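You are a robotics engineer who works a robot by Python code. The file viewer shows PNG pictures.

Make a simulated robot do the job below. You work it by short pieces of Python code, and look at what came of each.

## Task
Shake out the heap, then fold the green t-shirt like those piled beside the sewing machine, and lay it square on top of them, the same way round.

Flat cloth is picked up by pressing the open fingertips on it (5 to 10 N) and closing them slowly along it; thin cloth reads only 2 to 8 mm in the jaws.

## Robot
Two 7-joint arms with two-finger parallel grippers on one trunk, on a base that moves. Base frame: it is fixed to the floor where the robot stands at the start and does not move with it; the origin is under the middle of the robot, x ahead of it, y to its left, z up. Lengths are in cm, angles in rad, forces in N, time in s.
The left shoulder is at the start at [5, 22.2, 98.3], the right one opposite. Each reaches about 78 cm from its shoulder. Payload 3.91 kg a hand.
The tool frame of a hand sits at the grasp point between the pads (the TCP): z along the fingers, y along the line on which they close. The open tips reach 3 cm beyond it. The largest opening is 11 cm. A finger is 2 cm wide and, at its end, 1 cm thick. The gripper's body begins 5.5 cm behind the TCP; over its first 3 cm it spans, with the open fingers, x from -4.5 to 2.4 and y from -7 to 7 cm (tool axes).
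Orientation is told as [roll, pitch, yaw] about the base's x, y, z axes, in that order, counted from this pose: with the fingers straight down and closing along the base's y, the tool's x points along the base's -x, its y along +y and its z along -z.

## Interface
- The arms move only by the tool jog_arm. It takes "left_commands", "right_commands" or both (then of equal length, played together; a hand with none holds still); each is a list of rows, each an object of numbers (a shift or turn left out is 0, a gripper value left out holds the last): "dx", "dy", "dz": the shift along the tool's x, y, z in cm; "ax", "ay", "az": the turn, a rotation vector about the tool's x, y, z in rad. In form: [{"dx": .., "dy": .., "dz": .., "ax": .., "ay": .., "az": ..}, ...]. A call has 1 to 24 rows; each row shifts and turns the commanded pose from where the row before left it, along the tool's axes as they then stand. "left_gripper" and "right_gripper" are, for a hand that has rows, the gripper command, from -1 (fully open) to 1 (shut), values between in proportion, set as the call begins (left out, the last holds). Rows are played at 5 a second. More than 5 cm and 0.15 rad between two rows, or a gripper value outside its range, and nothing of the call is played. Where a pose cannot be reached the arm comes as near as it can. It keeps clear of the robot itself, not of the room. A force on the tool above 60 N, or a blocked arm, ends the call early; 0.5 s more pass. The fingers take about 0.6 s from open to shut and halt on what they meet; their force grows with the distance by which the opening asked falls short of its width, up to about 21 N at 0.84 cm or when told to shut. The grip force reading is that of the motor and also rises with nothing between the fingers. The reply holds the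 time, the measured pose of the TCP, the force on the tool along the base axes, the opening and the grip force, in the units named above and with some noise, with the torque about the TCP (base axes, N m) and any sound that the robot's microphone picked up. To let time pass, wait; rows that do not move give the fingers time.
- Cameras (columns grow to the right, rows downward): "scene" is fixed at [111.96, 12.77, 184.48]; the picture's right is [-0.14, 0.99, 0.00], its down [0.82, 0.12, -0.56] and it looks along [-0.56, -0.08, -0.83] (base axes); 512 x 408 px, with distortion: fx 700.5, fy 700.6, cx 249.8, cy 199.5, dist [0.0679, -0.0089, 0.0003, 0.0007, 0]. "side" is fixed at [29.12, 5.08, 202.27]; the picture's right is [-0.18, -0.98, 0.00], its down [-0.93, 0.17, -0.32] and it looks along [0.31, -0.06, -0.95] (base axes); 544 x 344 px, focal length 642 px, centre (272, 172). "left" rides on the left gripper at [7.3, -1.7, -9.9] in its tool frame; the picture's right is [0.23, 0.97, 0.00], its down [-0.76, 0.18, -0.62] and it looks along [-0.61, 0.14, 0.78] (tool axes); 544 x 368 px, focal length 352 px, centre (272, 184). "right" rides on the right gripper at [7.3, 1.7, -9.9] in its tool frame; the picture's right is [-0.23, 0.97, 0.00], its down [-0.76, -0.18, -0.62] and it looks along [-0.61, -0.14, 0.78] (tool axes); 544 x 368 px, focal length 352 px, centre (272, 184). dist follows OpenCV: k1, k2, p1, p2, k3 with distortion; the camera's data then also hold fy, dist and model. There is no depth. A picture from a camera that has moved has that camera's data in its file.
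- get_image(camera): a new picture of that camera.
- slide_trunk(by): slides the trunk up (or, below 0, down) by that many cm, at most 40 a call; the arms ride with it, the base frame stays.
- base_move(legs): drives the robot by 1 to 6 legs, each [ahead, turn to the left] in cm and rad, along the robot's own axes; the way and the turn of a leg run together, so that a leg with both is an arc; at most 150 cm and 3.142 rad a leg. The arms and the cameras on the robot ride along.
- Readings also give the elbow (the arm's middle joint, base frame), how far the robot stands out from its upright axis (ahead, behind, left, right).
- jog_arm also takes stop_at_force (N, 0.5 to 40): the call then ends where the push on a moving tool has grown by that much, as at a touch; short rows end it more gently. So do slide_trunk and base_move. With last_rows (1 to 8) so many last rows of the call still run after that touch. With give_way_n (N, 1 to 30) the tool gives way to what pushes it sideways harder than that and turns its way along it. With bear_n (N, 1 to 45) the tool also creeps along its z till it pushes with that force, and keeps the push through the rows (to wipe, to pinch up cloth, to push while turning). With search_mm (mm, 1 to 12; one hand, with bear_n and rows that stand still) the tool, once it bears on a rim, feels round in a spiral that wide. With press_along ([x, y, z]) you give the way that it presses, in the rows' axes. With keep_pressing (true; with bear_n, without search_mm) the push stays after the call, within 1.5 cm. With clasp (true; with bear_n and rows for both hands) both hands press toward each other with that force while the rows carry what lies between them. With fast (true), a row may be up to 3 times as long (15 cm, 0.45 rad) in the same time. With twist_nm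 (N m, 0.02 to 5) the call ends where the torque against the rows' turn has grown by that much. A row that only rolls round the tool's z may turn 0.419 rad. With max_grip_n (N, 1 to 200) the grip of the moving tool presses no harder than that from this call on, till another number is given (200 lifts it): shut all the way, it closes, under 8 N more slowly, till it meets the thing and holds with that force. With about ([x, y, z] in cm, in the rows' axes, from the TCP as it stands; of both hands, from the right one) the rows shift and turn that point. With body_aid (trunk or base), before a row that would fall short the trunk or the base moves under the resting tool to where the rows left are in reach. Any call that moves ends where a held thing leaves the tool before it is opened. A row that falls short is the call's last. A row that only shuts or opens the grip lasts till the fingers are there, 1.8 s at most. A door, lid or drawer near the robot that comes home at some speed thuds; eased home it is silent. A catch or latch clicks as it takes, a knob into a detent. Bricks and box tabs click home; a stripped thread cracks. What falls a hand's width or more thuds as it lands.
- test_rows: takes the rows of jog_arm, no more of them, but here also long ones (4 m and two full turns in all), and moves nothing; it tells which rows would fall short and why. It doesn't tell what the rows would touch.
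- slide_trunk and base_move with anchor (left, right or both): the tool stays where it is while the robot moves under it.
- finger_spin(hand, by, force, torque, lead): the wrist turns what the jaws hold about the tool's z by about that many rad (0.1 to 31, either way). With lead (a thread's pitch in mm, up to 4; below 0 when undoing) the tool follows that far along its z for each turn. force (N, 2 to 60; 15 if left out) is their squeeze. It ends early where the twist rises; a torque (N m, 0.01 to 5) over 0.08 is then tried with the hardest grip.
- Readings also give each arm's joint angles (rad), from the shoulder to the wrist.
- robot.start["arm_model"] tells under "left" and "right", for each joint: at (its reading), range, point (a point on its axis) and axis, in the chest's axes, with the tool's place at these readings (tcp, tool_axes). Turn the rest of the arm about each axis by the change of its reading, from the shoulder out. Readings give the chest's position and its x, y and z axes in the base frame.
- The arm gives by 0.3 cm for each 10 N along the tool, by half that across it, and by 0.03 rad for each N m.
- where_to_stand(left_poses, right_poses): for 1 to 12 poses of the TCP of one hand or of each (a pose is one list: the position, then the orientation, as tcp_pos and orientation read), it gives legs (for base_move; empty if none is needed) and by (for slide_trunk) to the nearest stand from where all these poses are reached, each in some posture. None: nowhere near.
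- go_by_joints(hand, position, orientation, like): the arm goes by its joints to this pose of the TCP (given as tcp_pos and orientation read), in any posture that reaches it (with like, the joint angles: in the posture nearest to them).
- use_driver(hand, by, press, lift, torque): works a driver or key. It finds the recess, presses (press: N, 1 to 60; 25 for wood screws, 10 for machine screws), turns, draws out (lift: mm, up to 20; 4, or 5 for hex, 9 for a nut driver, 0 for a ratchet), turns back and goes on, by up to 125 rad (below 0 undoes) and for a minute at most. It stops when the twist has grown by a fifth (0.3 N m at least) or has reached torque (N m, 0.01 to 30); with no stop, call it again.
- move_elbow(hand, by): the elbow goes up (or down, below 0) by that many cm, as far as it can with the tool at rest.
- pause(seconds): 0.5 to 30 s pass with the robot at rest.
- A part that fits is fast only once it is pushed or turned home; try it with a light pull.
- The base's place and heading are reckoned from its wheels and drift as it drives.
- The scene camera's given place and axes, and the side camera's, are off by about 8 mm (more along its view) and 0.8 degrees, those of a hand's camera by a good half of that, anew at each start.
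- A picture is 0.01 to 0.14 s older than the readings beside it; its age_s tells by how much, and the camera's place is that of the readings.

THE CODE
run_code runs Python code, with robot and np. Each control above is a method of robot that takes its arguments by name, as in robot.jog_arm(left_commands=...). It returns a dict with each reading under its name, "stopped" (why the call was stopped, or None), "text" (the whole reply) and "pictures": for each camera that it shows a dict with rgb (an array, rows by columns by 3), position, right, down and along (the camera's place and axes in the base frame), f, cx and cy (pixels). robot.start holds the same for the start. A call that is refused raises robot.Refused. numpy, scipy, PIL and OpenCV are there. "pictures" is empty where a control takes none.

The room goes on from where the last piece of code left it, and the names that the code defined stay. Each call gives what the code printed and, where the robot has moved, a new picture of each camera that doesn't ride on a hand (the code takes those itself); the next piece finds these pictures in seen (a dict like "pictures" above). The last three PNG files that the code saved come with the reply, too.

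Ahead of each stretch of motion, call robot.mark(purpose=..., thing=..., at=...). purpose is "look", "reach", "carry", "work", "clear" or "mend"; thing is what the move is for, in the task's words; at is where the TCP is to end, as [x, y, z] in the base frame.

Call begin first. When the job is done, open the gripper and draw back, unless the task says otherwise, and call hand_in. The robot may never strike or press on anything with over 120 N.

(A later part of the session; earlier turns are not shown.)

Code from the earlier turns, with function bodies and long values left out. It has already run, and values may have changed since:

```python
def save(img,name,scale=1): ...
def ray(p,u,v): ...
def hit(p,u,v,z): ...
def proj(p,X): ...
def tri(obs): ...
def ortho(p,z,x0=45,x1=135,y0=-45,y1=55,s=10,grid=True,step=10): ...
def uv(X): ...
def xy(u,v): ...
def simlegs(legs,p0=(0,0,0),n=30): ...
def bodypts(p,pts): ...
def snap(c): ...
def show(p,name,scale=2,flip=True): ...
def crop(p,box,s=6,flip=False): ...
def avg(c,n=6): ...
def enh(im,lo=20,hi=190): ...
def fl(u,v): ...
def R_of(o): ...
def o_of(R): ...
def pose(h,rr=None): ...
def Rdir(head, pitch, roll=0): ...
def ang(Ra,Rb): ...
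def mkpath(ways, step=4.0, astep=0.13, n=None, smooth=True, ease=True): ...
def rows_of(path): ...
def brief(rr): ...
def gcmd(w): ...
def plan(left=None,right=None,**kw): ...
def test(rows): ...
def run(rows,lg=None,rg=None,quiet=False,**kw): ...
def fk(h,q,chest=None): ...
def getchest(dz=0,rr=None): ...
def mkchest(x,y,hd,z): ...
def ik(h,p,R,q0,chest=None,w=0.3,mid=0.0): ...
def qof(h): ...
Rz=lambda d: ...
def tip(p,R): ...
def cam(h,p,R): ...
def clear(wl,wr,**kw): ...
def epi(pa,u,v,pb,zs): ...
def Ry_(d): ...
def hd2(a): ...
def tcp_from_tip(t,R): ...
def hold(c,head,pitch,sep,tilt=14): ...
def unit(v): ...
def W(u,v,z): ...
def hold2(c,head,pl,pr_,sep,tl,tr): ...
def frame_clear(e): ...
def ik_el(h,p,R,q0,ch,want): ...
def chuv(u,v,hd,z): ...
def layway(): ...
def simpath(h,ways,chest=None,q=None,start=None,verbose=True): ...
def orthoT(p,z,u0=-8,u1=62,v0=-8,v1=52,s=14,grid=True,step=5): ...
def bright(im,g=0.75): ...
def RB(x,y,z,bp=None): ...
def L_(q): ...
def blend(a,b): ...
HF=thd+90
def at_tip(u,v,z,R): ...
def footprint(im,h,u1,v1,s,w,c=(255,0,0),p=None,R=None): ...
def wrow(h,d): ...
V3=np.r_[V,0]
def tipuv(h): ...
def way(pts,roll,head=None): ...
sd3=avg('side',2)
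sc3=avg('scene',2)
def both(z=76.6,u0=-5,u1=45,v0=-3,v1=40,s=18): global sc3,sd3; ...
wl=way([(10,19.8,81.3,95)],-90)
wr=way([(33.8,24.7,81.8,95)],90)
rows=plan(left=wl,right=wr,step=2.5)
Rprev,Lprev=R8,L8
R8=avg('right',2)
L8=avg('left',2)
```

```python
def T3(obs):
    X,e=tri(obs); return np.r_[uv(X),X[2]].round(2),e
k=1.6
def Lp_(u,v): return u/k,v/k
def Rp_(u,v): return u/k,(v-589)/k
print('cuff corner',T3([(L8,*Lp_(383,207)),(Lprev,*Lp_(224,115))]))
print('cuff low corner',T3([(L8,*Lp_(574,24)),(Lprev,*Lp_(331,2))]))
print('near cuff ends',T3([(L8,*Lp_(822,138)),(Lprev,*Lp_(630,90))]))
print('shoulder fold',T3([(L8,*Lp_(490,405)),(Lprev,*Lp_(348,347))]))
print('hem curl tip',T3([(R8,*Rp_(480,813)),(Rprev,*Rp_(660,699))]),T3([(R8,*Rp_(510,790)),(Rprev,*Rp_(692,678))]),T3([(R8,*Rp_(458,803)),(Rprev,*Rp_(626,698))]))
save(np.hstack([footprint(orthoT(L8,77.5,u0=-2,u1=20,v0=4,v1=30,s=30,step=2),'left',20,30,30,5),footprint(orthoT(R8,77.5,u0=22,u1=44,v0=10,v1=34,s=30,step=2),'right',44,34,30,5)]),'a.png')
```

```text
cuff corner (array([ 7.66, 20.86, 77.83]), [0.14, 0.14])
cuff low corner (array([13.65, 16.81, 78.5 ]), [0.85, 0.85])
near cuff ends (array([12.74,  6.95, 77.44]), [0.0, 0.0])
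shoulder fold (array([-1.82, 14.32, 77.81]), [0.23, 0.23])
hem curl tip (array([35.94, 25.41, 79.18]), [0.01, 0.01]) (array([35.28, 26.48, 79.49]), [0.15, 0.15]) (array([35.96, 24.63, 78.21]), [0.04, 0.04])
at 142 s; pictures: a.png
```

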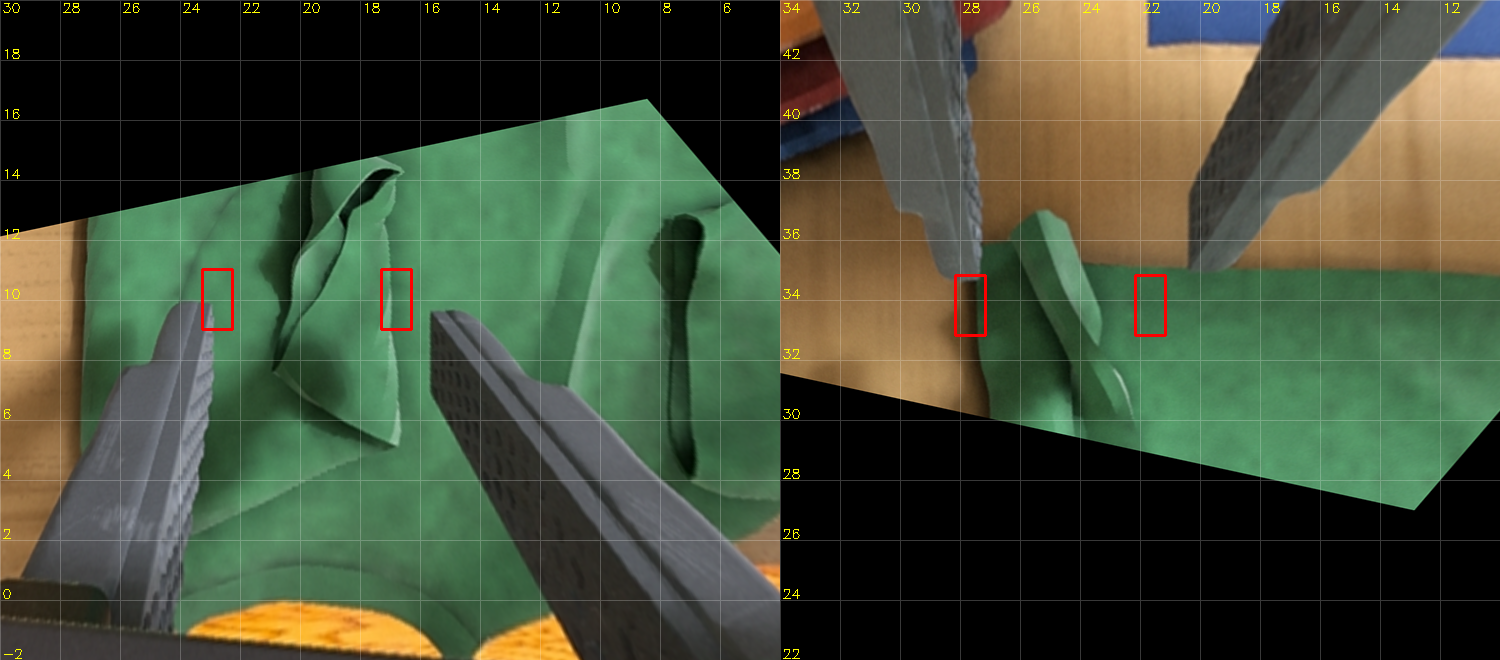

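```python
def way_f(pts,roll,w,far=True,head=None):
    out=[]
    for u,v,z,pt in pts:
        hh=HF if head is None else head
        R=Rdir(hh,pt,roll); n=R[:,1]*np.sign(R[:,1]@hd2(hh))*(1 if far else -1)
        out.append((at_tip(u,v,z,R)-n*w/2,R))
    return out
wl=way_f([(9.6,22.3,77.7,100),(9.6,21.2,77.25,100),(9.6,17,77.3,100),(9.6,12.8,77.3,100),(9.6,12.0,81,98)],-90,7)
wr=way_f([(34.7,27.6,78.4,99),(34.7,26.6,77.9,99),(34.7,22.8,77.45,99),(34.7,19,77.3,99),(34.7,17.5,81,97)],90,7)
simpath('left',wl); simpath('right',wr)
rows=plan(left=wl,right=wr,step=1.3); t=test(rows)
r=run(rows,lg=gcmd(7),rg=gcmd(7))
R8=avg('right',2); L8=avg('left',2); save(np.vstack([L8['rgb'],R8['rgb']]),'r.png',1.6); both()
```

```text
left [ 9.6  19.37] 81.3 err 0.0 0.00 q [ 1.76  0.69 -2.02  1.66 -1.29  1.33 -0.6 ] elbow uv [-12.59   6.63] 109 clr 50.0
   left [ 9.6  18.27] 80.8 err 0.0 0.00 q [ 1.76  0.7  -2.03  1.71 -1.31  1.32 -0.56] elbow uv [-13.03   6.38] 109 clr 50.3
   left [ 9.6  14.07] 80.9 err 0.0 0.00 q [ 1.79  0.77 -2.05  1.89 -1.35  1.29 -0.44] elbow uv [-14.69   5.23] 109 clr 51.8
   left [9.6  9.87] 80.9 err 0.0 0.00 q [ 1.81  0.82 -2.06  2.07 -1.4   1.27 -0.32] elbow uv [-15.98   4.24] 110 clr 53.0
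   left [9.6  8.95] 84.5 err 0.0 0.00 q [ 1.9   0.86 -2.03  2.15 -1.36  1.32 -0.27] elbow uv [-16.85   3.15] 111 clr 54.3
   right [34.7  24.61] 81.9 err 0.0 0.00 q [ 1.68  0.15 -1.97  1.05 -1.17  1.41 -0.85] elbow uv [52.11  5.7 ] 108 clr 49.8
   right [34.7  23.61] 81.4 err 0.0 0.00 q [ 1.69  0.17 -1.98  1.12 -1.18  1.39 -0.82] elbow uv [52.86  5.54] 108 clr 50.0
   right [34.7  19.81] 81.0 err 0.0 0.00 q [ 1.72  0.26 -2.    1.36 -1.2   1.33 -0.68] elbow uv [55.32  4.79] 109 clr 50.7
   right [34.7  16.01] 80.8 err 0.0 0.00 q [ 1.76  0.32 -2.02  1.56 -1.23  1.27 -0.56] elbow uv [57.17  4.02] 110 clr 51.5
   right [34.7  14.39] 84.4 err 0.0 0.00 q [ 1.85  0.37 -1.99  1.69 -1.22  1.29 -0.49] elbow uv [58.44  2.97] 112 clr 52.5
14 rows: every row is in reach
t 145.7 stopped: None
  left [69.28, -18.21, 84.48] [0.143, -0.004, -2.958] F [0.9, -0.8, -0.8] w 7.03 0.1 elbow [44.5, -28.6, 111.6] uv [-16.7    3.21] q [1.915, 0.853, -2.046, 2.143, -1.351, 1.314, -0.276]
  right [93.08, -8.45, 84.46] [-0.122, -0.004, 0.175] F [1.0, -0.3, 1.0] w 6.96 0.1 elbow [118.4, -15.5, 112.4] uv [58.36  3.01] q [1.85, 0.367, -1.995, 1.682, -1.22, 1.29, -0.487]
at 146 s; pictures: scene, side, r.png, a.png
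```

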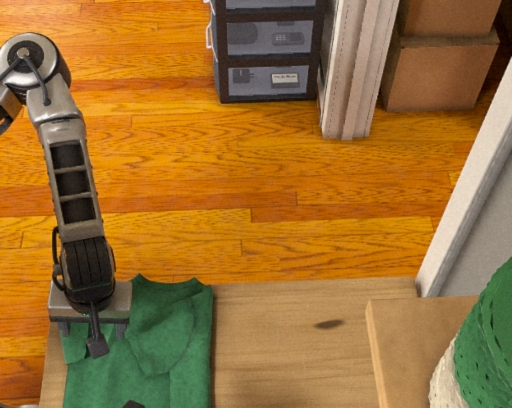

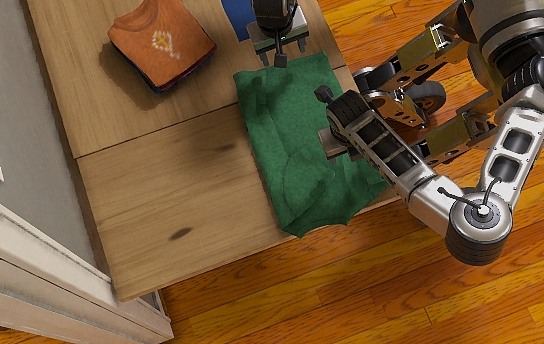

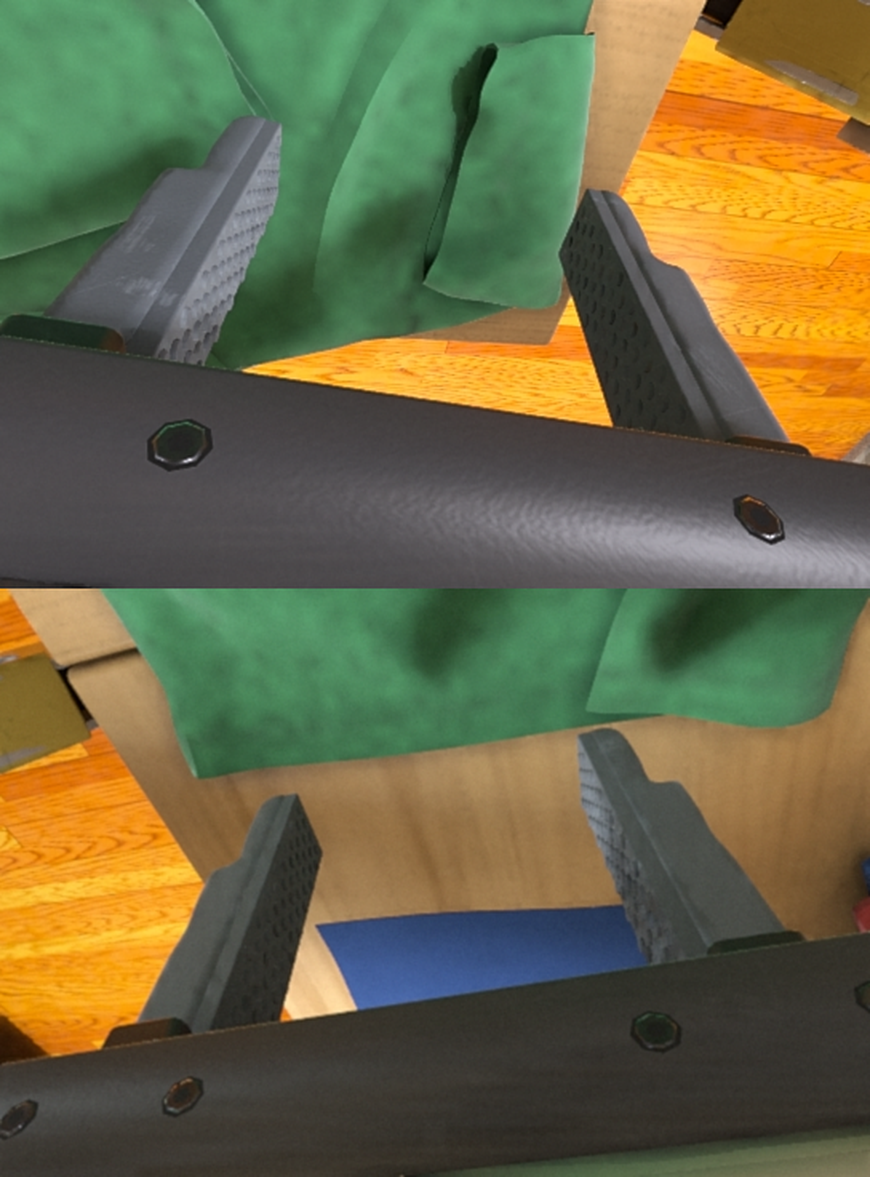

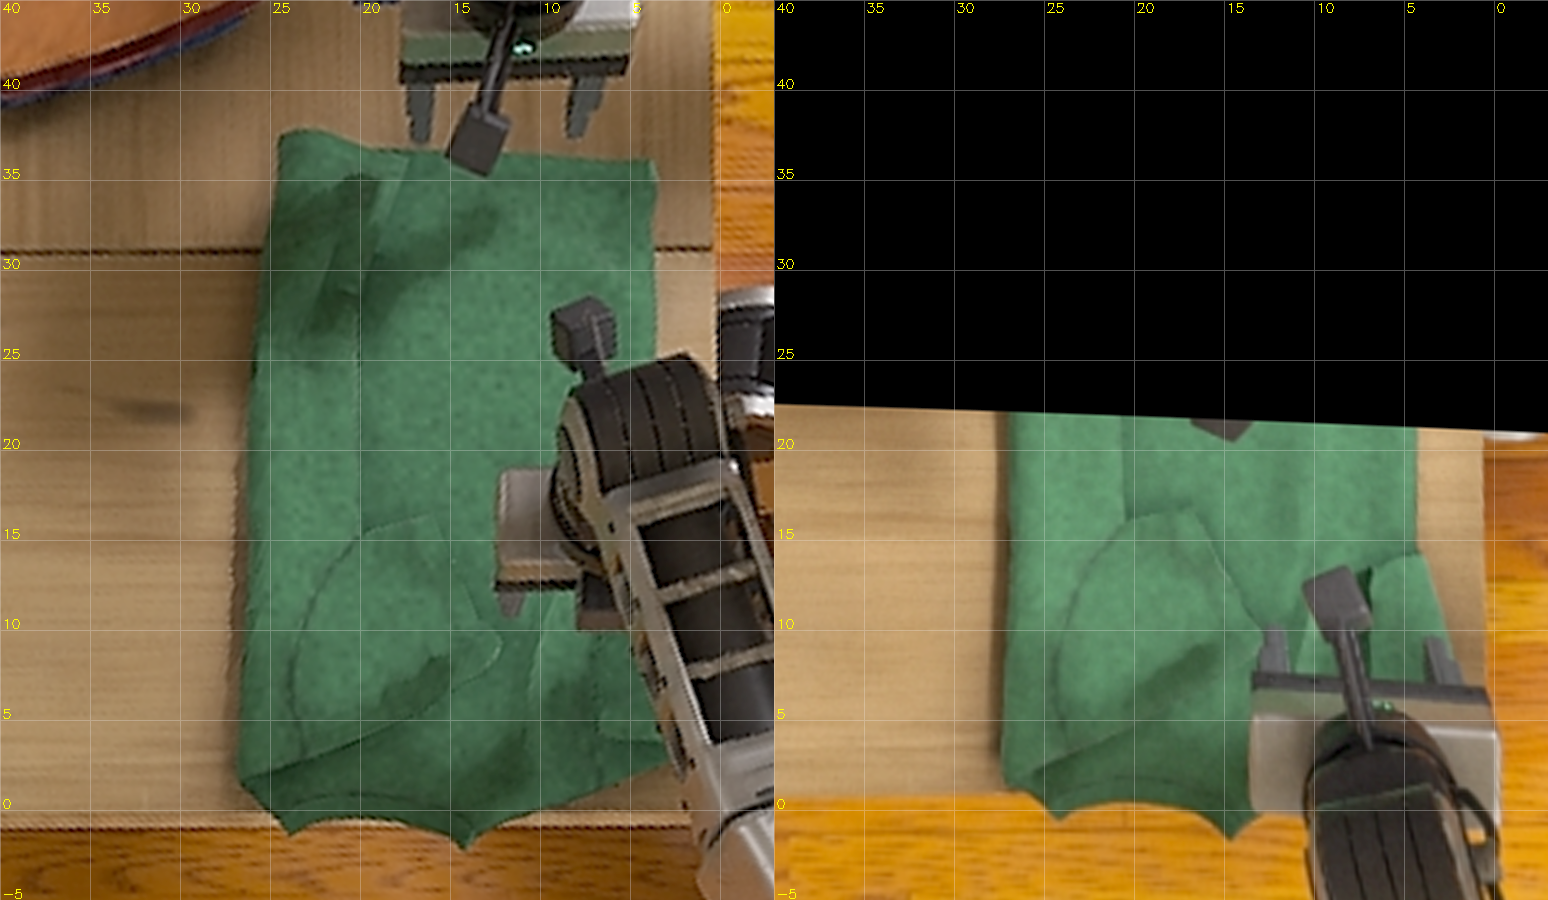

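```python
save(np.hstack([orthoT(L8,77.3,u0=-4,u1=18,v0=-2,v1=22,s=32,step=2),orthoT(R8,76.5,u0=20,u1=42,v0=0,v1=28,s=32,step=2)]),'a.png')
save(crop(L8,(230,10,390,210),5),'l.png')
```

```text
at 146 s; pictures: a.png, l.png
```

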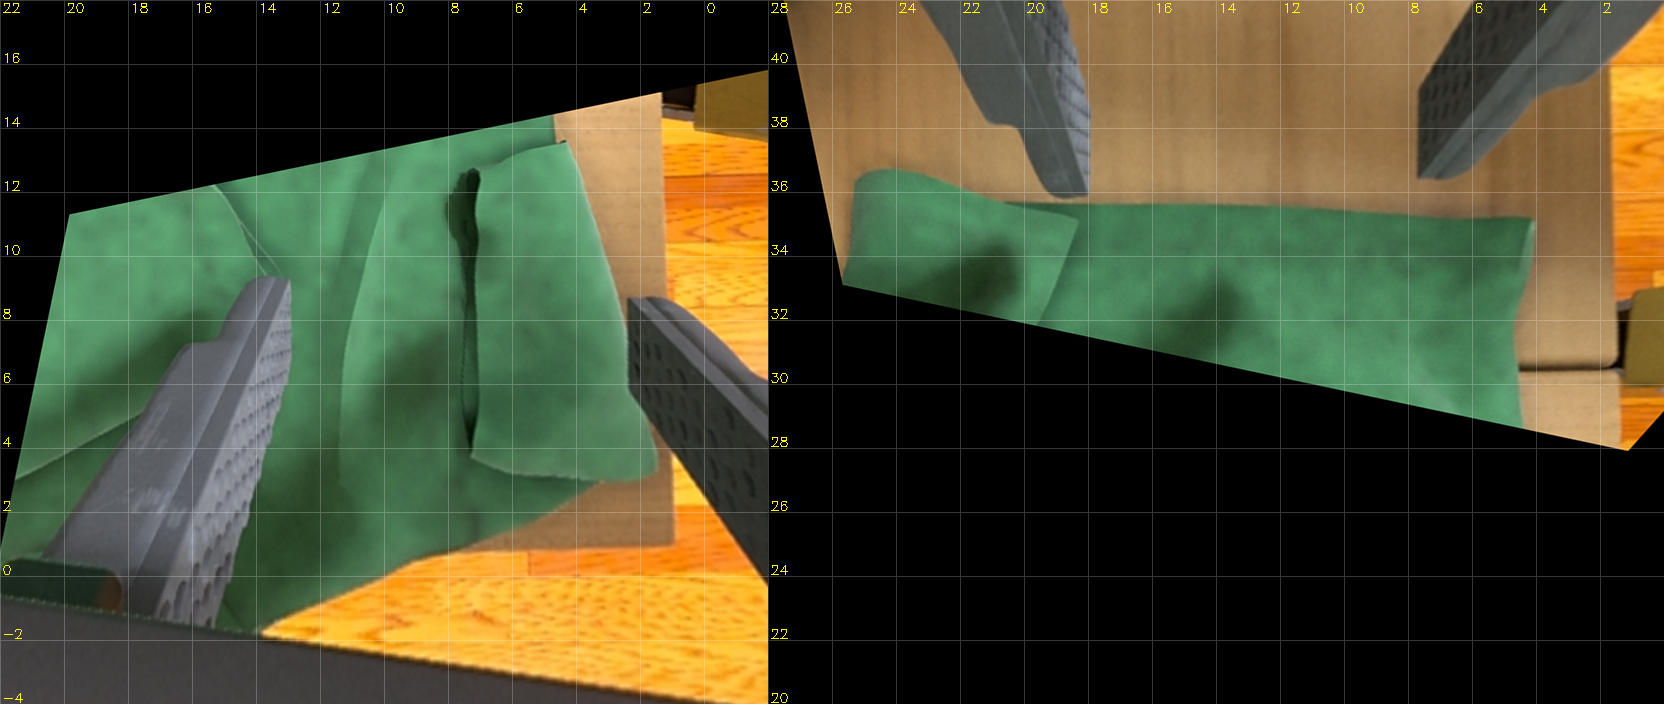

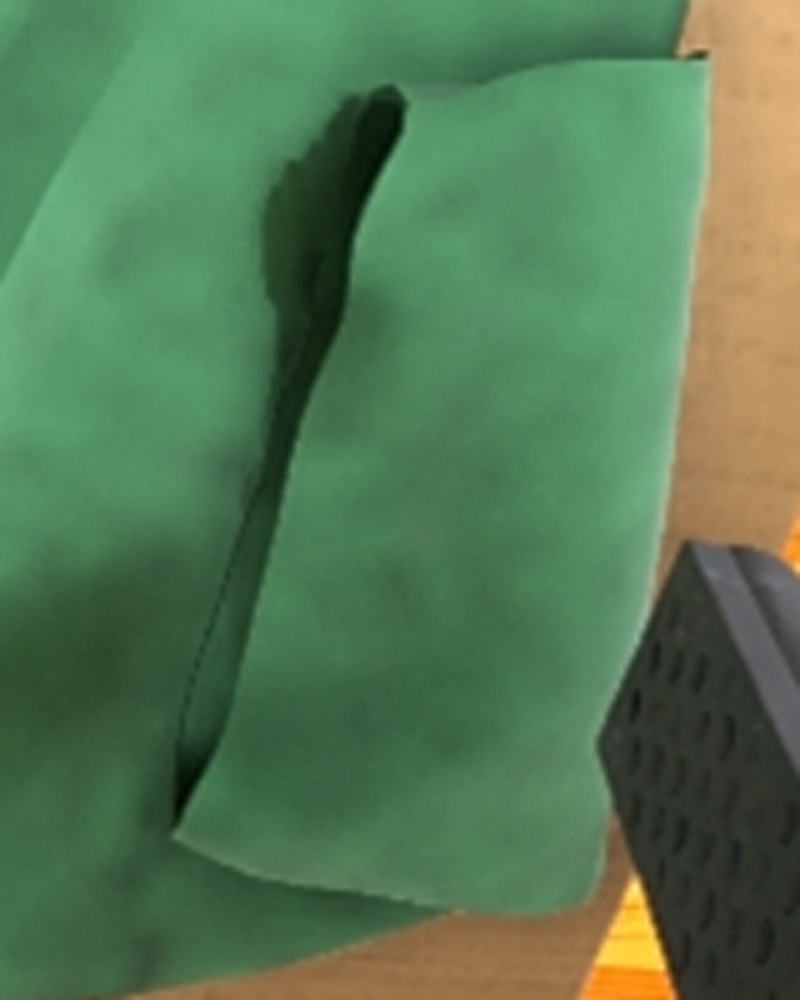

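```python
robot.mark(purpose="reach",thing="near cuff and hem corner of the green t-shirt",at=W(9.3,6,80.5).round(1).tolist())
wl=way_f([(9.3,9.0,78.6,110),(9.3,8.3,77.05,112),(9.3,5.9,77.0,112)],-90,3.4)
wr=way([(33.5,8.5,79.8,92),(33.1,6.9,78.2,90),(33,6.65,77.1,90)],90)
simpath('left',wl); simpath('right',wr); clear(wl,wr)
rows=plan(left=wl,right=wr,step=1.4); t=test(rows)
r=run(rows,lg=gcmd(3.4),rg=gcmd(3.4))
R8=avg('right',2); L8=avg('left',2); save(np.vstack([L8['rgb'],R8['rgb']]),'r.png',1.6)
```

```text
left [9.3  8.43] 82.0 err 0.0 0.00 q [ 1.81  0.81 -2.05  2.   -1.21  1.35 -0.42] elbow uv [-15.77   4.42] 110 clr 52.8
   left [9.3  7.85] 80.5 err 0.0 0.00 q [ 1.77  0.8  -2.07  1.99 -1.21  1.33 -0.43] elbow uv [-15.51   4.76] 109 clr 52.4
   left [9.3  5.45] 80.4 err 0.0 0.00 q [ 1.78  0.83 -2.08  2.08 -1.24  1.31 -0.36] elbow uv [-16.17   4.24] 109 clr 53.1
   right [33.5  8.6] 82.8 err 0.0 0.00 q [ 1.89  0.39 -2.04  1.98 -1.39  1.16 -0.2 ] elbow uv [59.09  2.41] 113 clr 52.9
   right [33.1  6.9] 81.2 err 0.0 0.00 q [ 1.87  0.38 -2.07  2.06 -1.49  1.11 -0.09] elbow uv [58.7   2.71] 113 clr 52.8
   right [33.    6.65] 80.1 err 0.0 0.00 q [ 1.85  0.37 -2.08  2.06 -1.52  1.09 -0.06] elbow uv [58.42  3.  ] 112 clr 52.5
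tips [25.7 25.2 24.4 23.8 23.8]
cams [11.7 10.6 10.  10.3  9.5]
9 rows: every row is in reach
t 147.9 stopped: None
  left [69.7, -21.85, 80.37] [0.377, -0.003, -2.969] F [0.6, 0.9, 0.5] w 3.43 0.0 elbow [45.0, -27.4, 109.1] uv [-15.99   4.3 ] q [1.789, 0.824, -2.098, 2.089, -1.243, 1.297, -0.363]
  right [92.77, -16.44, 80.08] [0.002, 0.003, 0.175] F [-0.9, 0.6, 0.2] w 3.36 0.1 elbow [118.3, -15.6, 112.7] uv [58.24  2.93] q [1.864, 0.361, -2.1, 2.059, -1.513, 1.073, -0.058]
at 148 s; pictures: scene, side, r.png
```

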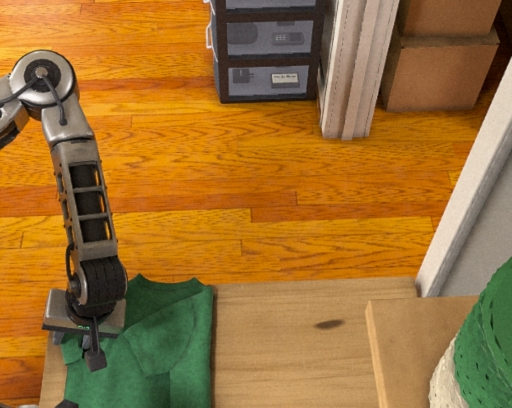

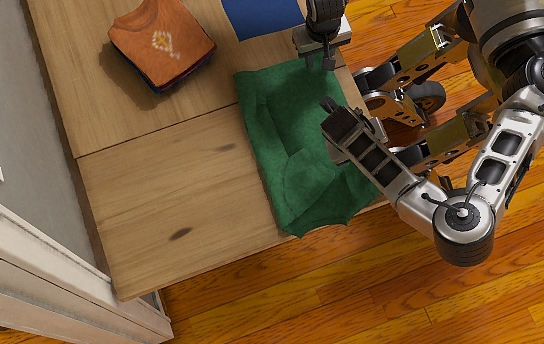

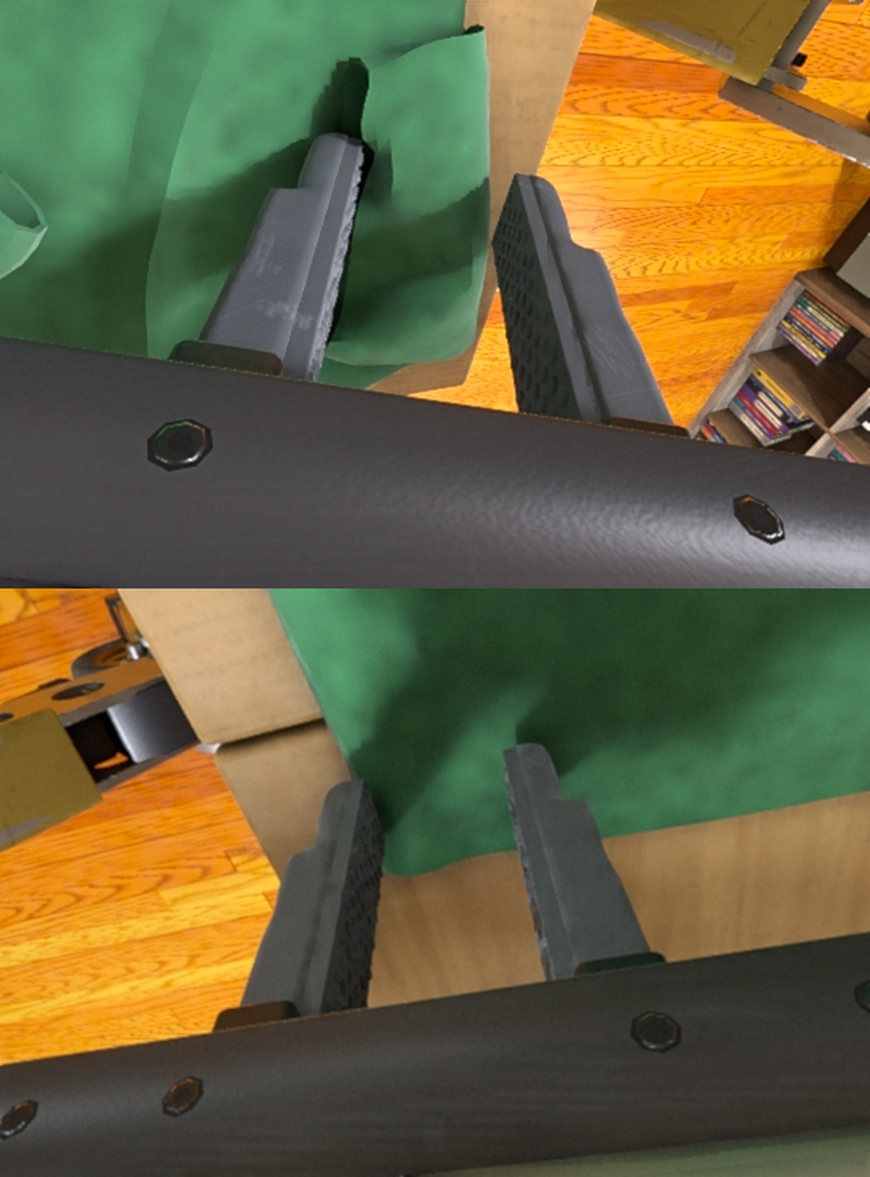

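```python
robot.mark(purpose="work",thing="green t-shirt: fold the near side in",at=W(10.5,22,81).round(1).tolist())
rows={'left':[wrow('left',0.18*V3+[0,0,-0.17])]*3+[{}]*3}
r=run(rows,lg=1,max_grip_n=7)
L8=avg('left',2); save(crop(L8,(150,0,400,240),4),'l.png')
```

```text
t 149.5 stopped: None
  left [69.6, -21.26, 79.85] [0.377, -0.002, -2.969] F [0.7, -0.9, 1.4] w 1.01 0.0 elbow [45.2, -27.1, 108.8] uv [-15.74   4.56] q [1.775, 0.815, -2.1, 2.059, -1.246, 1.293, -0.38]
  right [92.78, -16.43, 80.1] [0.002, 0.003, 0.175] F [-0.8, 0.5, 0.1] w 3.36 0.0 elbow [118.3, -15.6, 112.7] uv [58.24  2.93] q [1.864, 0.361, -2.098, 2.059, -1.513, 1.073, -0.059]
at 150 s; pictures: scene, side, l.png
```

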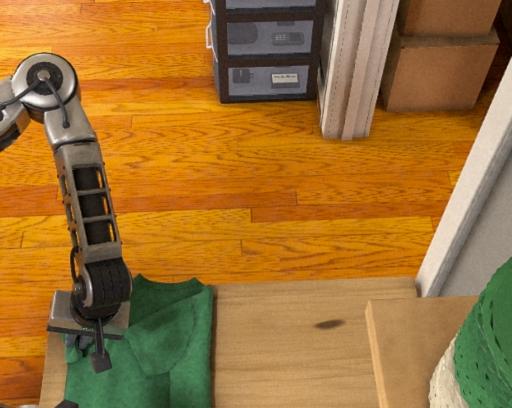

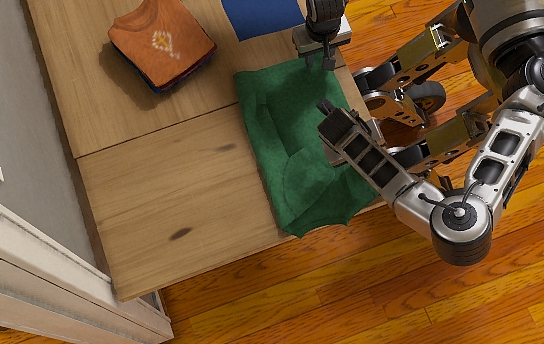

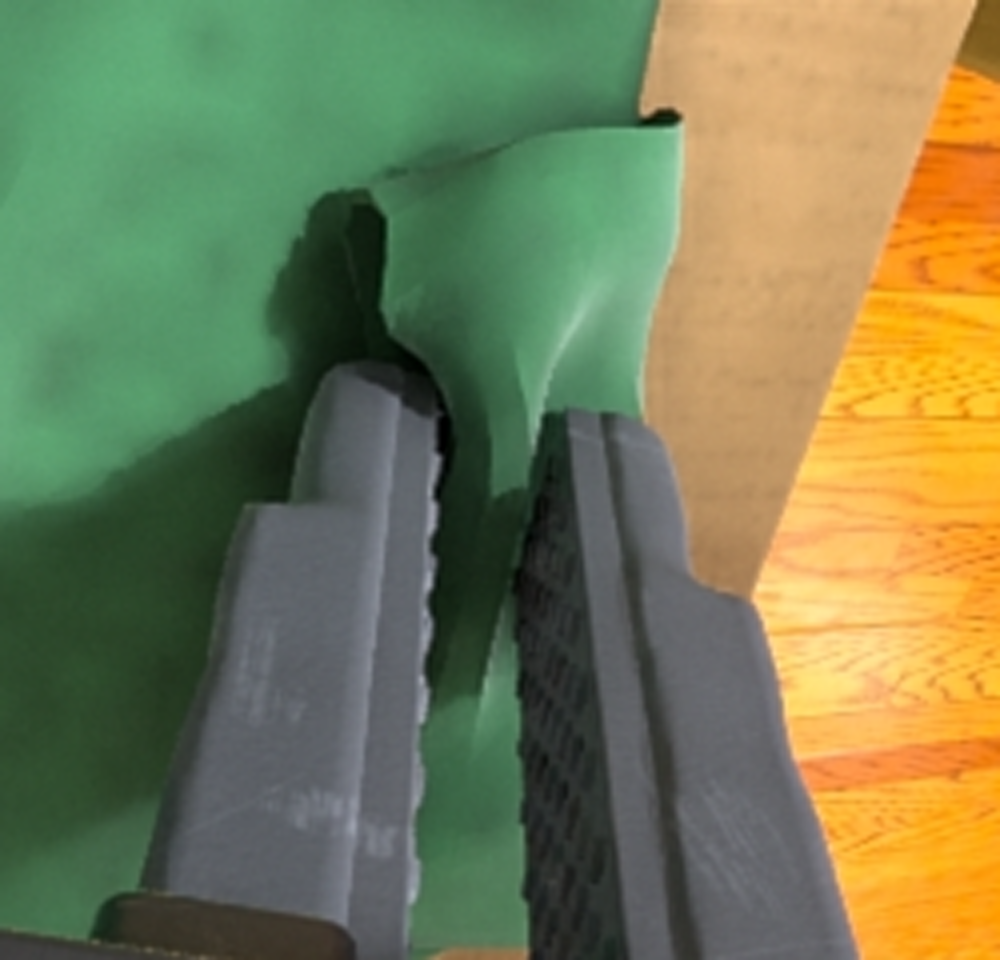

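```python
r=run({'right':[{}]*8},bear_n=7)
r=run({'right':[wrow('right',0.36*V3)]*4+[{}]*4},rg=1,bear_n=7,max_grip_n=7)
R8=snap('right'); L8=snap('left'); save(np.vstack([L8['rgb'],R8['rgb']]),'r.png',1.6)
print(tipuv('left'),tipuv('right'))
```

```text
t 151.9 stopped: None
  left [69.6, -21.28, 79.86] [0.377, -0.002, -2.971] F [0.8, -0.7, 1.6] w 0.35 7.0 elbow [45.2, -27.1, 108.8] uv [-15.74   4.56] q [1.773, 0.815, -2.1, 2.059, -1.246, 1.293, -0.382]
  right [92.81, -16.41, 79.22] [0.003, 0.002, 0.175] F [1.1, -0.6, 5.7] w 3.36 0.0 elbow [118.1, -15.4, 112.1] uv [58.08  3.17] q [1.843, 0.354, -2.112, 2.053, -1.539, 1.061, -0.051]
t 154.0 stopped: None
  left [69.6, -21.28, 79.87] [0.377, -0.002, -2.971] F [0.8, -0.9, 1.7] w 0.35 6.6 elbow [45.2, -27.1, 108.8] uv [-15.74   4.56] q [1.773, 0.815, -2.1, 2.059, -1.246, 1.293, -0.382]
  right [92.5, -14.96, 79.22] [0.003, 0.005, 0.176] F [1.1, -0.7, 6.8] w 0.38 9.7 elbow [118.1, -15.3, 111.8] uv [58.1   3.26] q [1.833, 0.354, -2.103, 1.997, -1.515, 1.068, -0.11]
[ 9.29  4.86 77.08] [32.95  8.14 76.22]
at 154 s; pictures: scene, side, r.png
```

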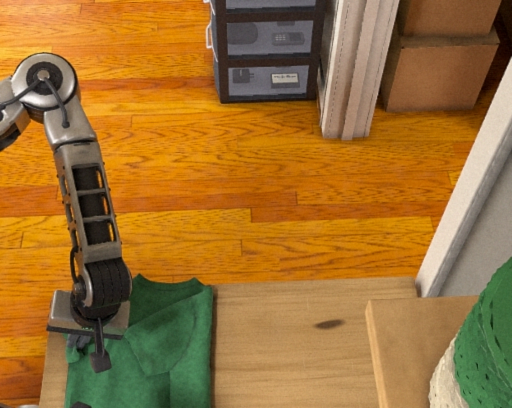

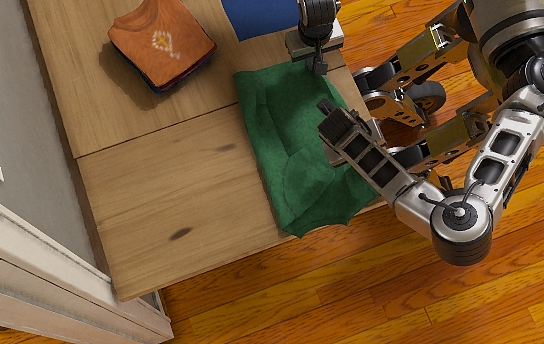

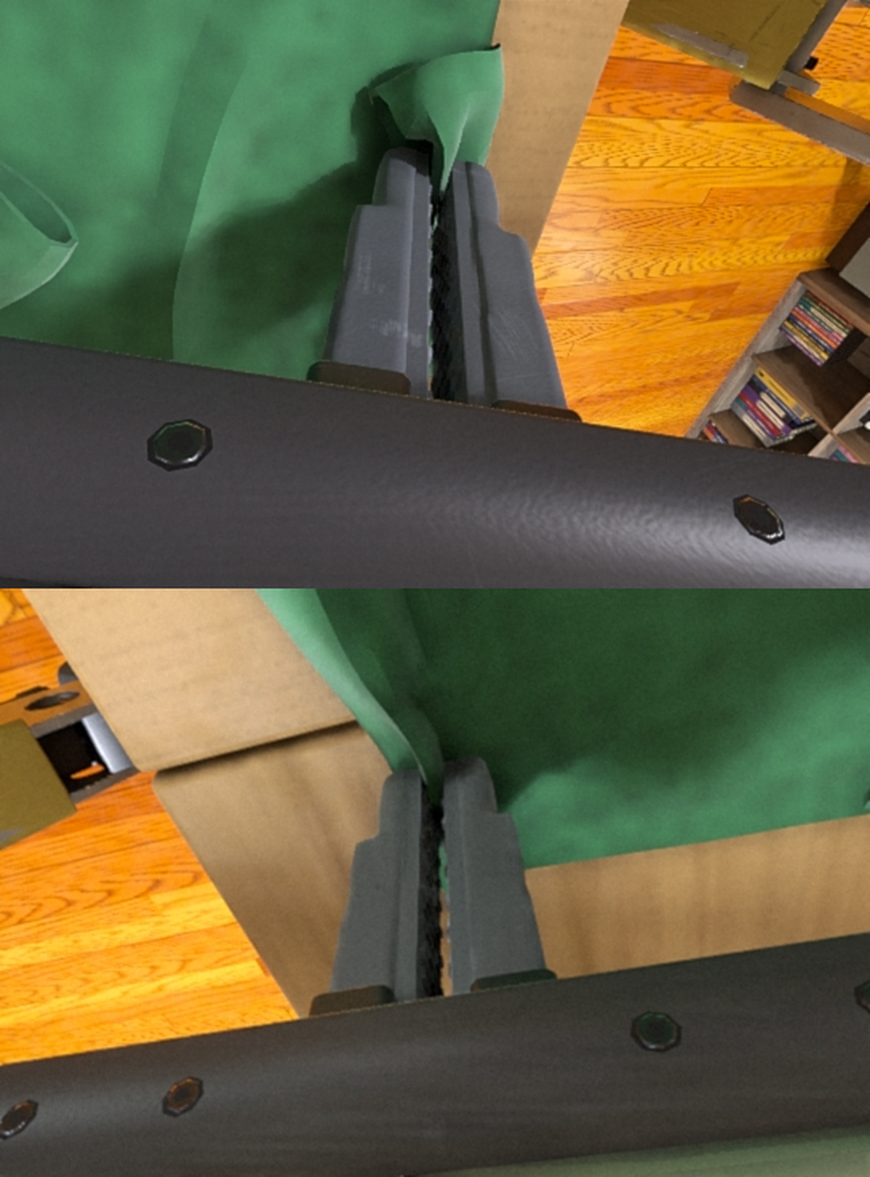

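```python
def wayh(pts,roll):
    out=[]
    for u,v,z,pt,hd in pts:
        R=Rdir(HF+hd,pt,roll); out.append((at_tip(u,v,z,R),R))
    return out
wl=wayh([(9.3,5.0,79.5,108,0),(9.4,7.5,82.3,106,-4),(9.8,12,83.3,104,-10),(10.2,16.8,81.8,102,-16),(10.3,19.8,79.0,100,-20)],-90)
wr=wayh([(32.95,8.2,77.5,92,0),(32.9,8.8,78.6,95,0),(32.9,10,79.3,98,0),(32.9,11.3,79.1,100,0),(32.9,12.3,78.3,100,0)],90)
simpath('left',wl); simpath('right',wr); clear(wl,wr)
rows=plan(left=wl,right=wr,step=1.7); t=test(rows)
r=run(rows,lg=1,rg=1,max_grip_n=200)
R8=snap('right'); L8=snap('left'); save(np.vstack([L8['rgb'],R8['rgb']]),'r.png',1.6); both()
```

```text
left [9.3  5.93] 82.4 err 0.0 0.00 q [ 1.85  0.85 -2.08  2.13 -1.25  1.31 -0.33] elbow uv [-16.6    3.61] 110 clr 53.8
   left [9.46 8.32] 85.2 err 0.0 0.00 q [ 1.9   0.83 -2.03  2.07 -1.21  1.39 -0.42] elbow uv [-16.1    3.71] 112 clr 53.6
   left [ 9.93 12.71] 86.2 err 0.0 0.00 q [ 1.89  0.75 -2.    1.91 -1.2   1.44 -0.6 ] elbow uv [-14.35   4.92] 112 clr 52.0
   left [10.37 17.4 ] 84.7 err 0.0 0.00 q [ 1.84  0.67 -2.    1.72 -1.24  1.43 -0.8 ] elbow uv [-12.16   6.52] 111 clr 50.0
   left [10.48 20.29] 82.0 err 0.0 0.00 q [ 1.77  0.62 -2.01  1.6  -1.3   1.38 -0.92] elbow uv [-10.8    7.52] 110 clr 48.8
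   right [32.95  8.3 ] 80.5 err 0.0 0.00 q [ 1.85  0.36 -2.07  1.97 -1.44  1.11 -0.17] elbow uv [58.18  3.09] 112 clr 52.4
   right [32.9   9.06] 81.6 err 0.0 0.00 q [ 1.84  0.36 -2.04  1.91 -1.34  1.16 -0.25] elbow uv [58.19  3.1 ] 112 clr 52.4
   right [32.9  10.42] 82.3 err 0.0 0.00 q [ 1.82  0.35 -2.01  1.81 -1.27  1.22 -0.35] elbow uv [57.89  3.33] 112 clr 52.2
   right [32.9  11.82] 82.1 err 0.0 0.00 q [ 1.8   0.33 -2.    1.72 -1.23  1.26 -0.42] elbow uv [57.34  3.71] 111 clr 51.8
   right [32.9  12.82] 81.3 err 0.0 0.00 q [ 1.77  0.31 -2.01  1.67 -1.23  1.26 -0.45] elbow uv [56.91  3.99] 110 clr 51.5
tips [23.8 23.9 23.8 23.5 23.4 23.6 23.8]
cams [9.2 9.1 9.1 8.8 8.6 8.5 8.6]
13 rows: every row is in reach
t 157.1 stopped: None
  left [68.17, -6.95, 81.9] [0.175, 0.003, 2.976] F [0.4, -2.0, 0.5] w 0.28 20.6 elbow [49.4, -23.41, 109.4] uv [-10.95   7.45] q [1.761, 0.625, -2.002, 1.604, -1.306, 1.386, -0.918]
  right [91.66, -10.34, 80.94] [-0.178, -0.007, 0.178] F [-0.3, 0.0, -0.1] w 0.35 21.0 elbow [116.6, -14.7, 110.3] uv [56.73  4.12] q [1.77, 0.307, -2.012, 1.663, -1.234, 1.26, -0.452]
at 157 s; pictures: scene, side, r.png, a.png
```

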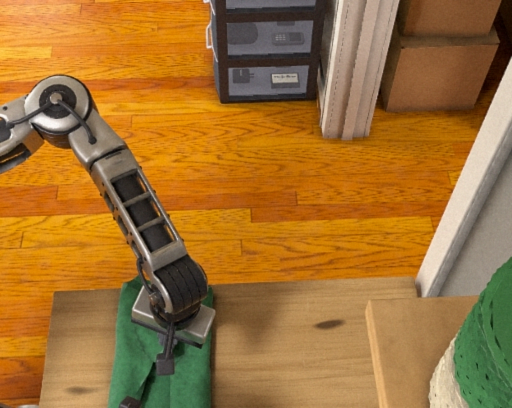

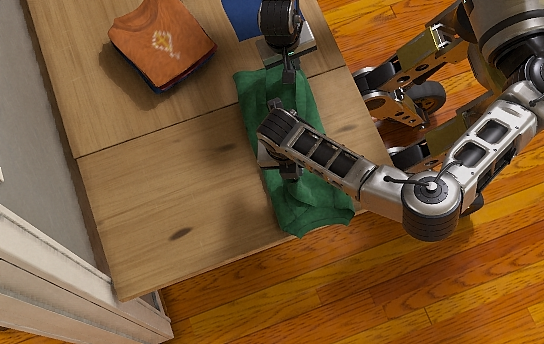

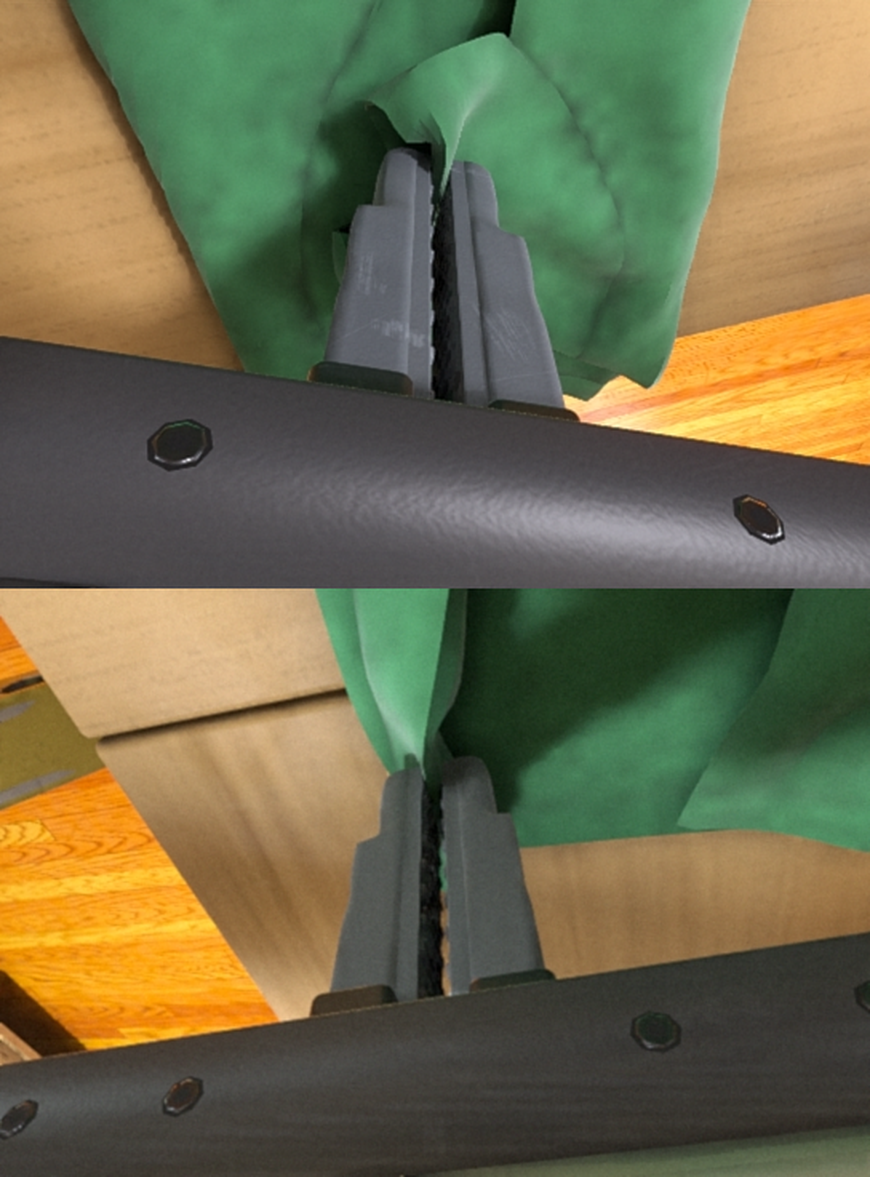

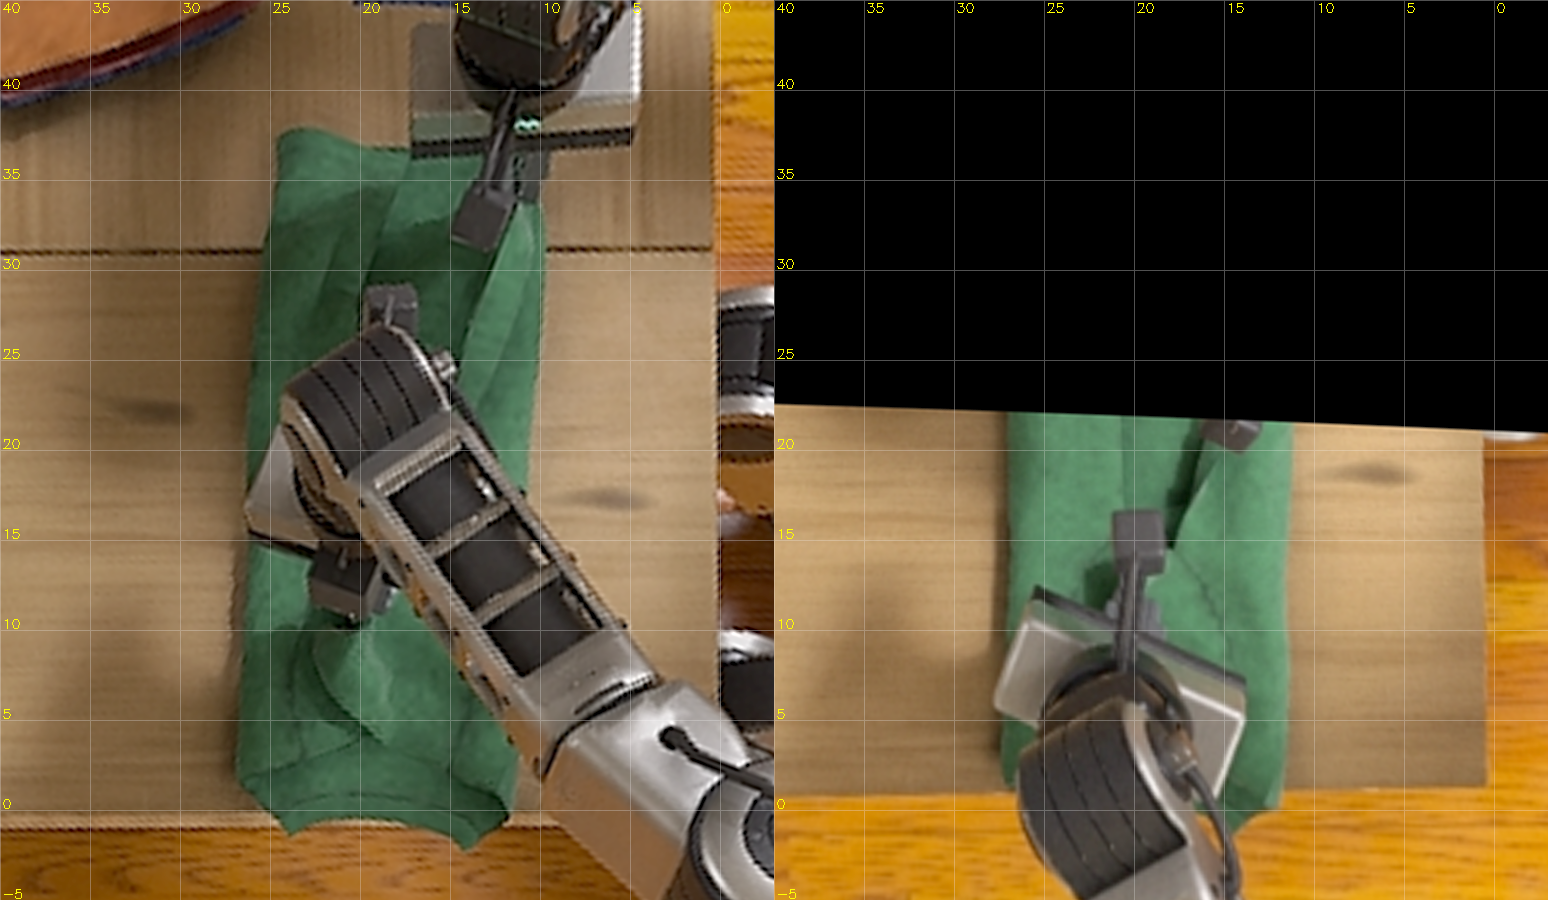

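```python
robot.mark(purpose="clear",thing="green t-shirt: near flap",at=W(9,24,86).round(1).tolist())
def way_n(pts,roll,w):
    out=[]
    for u,v,z,pt,hd in pts:
        R=Rdir(HF+hd,pt,roll); n=-R[:,1]*np.sign(R[:,1]@hd2(HF+hd))
        out.append((at_tip(u,v,z,R)-n*w/2,R))
    return out
wl=way_n([(9.7,18.0,78.8,90,-20),(10.4,20.2,78.5,84,-20),(11.0,22.2,78.3,84,-20),(11.4,23.6,78.4,84,-20),(11,22.5,83,86,-10)],-90,4.6)
wr=way_n([(33.1,10.4,78.6,90,0),(33.4,12.6,78.2,83,0),(33.4,15,77.6,83,0),(33.4,17.6,77.5,83,0),(33.2,17.5,83,86,0)],90,4.6)
simpath('left',wl); simpath('right',wr); clear(wl,wr)
rows=plan(left=wl,right=wr,step=1.3,astep=.1); rows={h:[{}]+v for h,v in rows.items()}; t=test(rows)
r=run(rows,lg=gcmd(4.6),rg=gcmd(4.6))
R8=snap('right'); L8=snap('left'); save(np.vstack([L8['rgb'],R8['rgb']]),'r.png',1.6); both()
```

```text
left [10.49 20.16] 81.8 err 0.0 0.00 q [ 1.79  0.71 -2.01  1.77 -1.46  1.25 -0.81] elbow uv [-13.16   6.21] 110 clr 49.6
   left [11.08 22.05] 81.7 err 0.0 0.00 q [ 1.78  0.71 -2.01  1.77 -1.54  1.17 -0.78] elbow uv [-13.21   6.2 ] 110 clr 50.5
   left [11.68 24.05] 81.5 err 0.0 0.00 q [ 1.76  0.66 -2.    1.67 -1.52  1.17 -0.84] elbow uv [-11.92   7.01] 109 clr 49.5
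   left [12.08 25.45] 81.6 err 0.0 0.00 q [ 1.75  0.63 -1.99  1.6  -1.5   1.18 -0.88] elbow uv [-11.01   7.52] 109 clr 48.8
   left [11.36 24.55] 86.2 err 0.0 0.00 q [ 1.84  0.65 -1.96  1.63 -1.42  1.29 -0.72] elbow uv [-11.71   6.73] 111 clr 49.3
   right [33.1 12.7] 81.6 err 0.0 0.00 q [ 1.84  0.35 -2.04  1.83 -1.41  1.15 -0.29] elbow uv [57.87  3.29] 112 clr 51.8
   right [33.4  14.52] 81.5 err 0.0 0.00 q [ 1.85  0.35 -2.07  1.85 -1.54  1.09 -0.22] elbow uv [57.97  3.15] 112 clr 52.4
   right [33.4  16.92] 80.9 err 0.0 0.00 q [ 1.82  0.33 -2.07  1.75 -1.52  1.09 -0.3 ] elbow uv [57.31  3.63] 112 clr 51.9
   right [33.4  19.52] 80.8 err 0.0 0.00 q [ 1.79  0.3  -2.05  1.63 -1.49  1.1  -0.39] elbow uv [56.51  4.09] 111 clr 51.4
   right [33.2  19.59] 86.2 err 0.0 0.00 q [ 1.87  0.31 -1.97  1.59 -1.35  1.23 -0.47] elbow uv [56.66  3.48] 113 clr 51.7
tips [23.9 23.9 23.8 23.4 22.1 22.1 22.4]
cams [8.7 8.9 9.3 9.4 7.9 7.9 8.1]
14 rows: every row is in reach
t 160.6 stopped: None
  left [68.33, -2.65, 86.22] [-0.07, 0.002, -3.14] F [1.4, -1.3, -0.4] w 4.62 0.0 elbow [48.8, -24.3, 111.5] uv [-11.7    6.68] q [1.852, 0.653, -1.972, 1.632, -1.408, 1.288, -0.721]
  right [90.73, -3.67, 86.23] [0.072, 0.005, 0.18] F [-0.8, -0.2, 1.3] w 4.62 0.0 elbow [116.7, -15.4, 113.4] uv [56.7   3.41] q [1.878, 0.309, -1.983, 1.595, -1.335, 1.225, -0.476]
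at 161 s; pictures: scene, side, r.png, a.png
```

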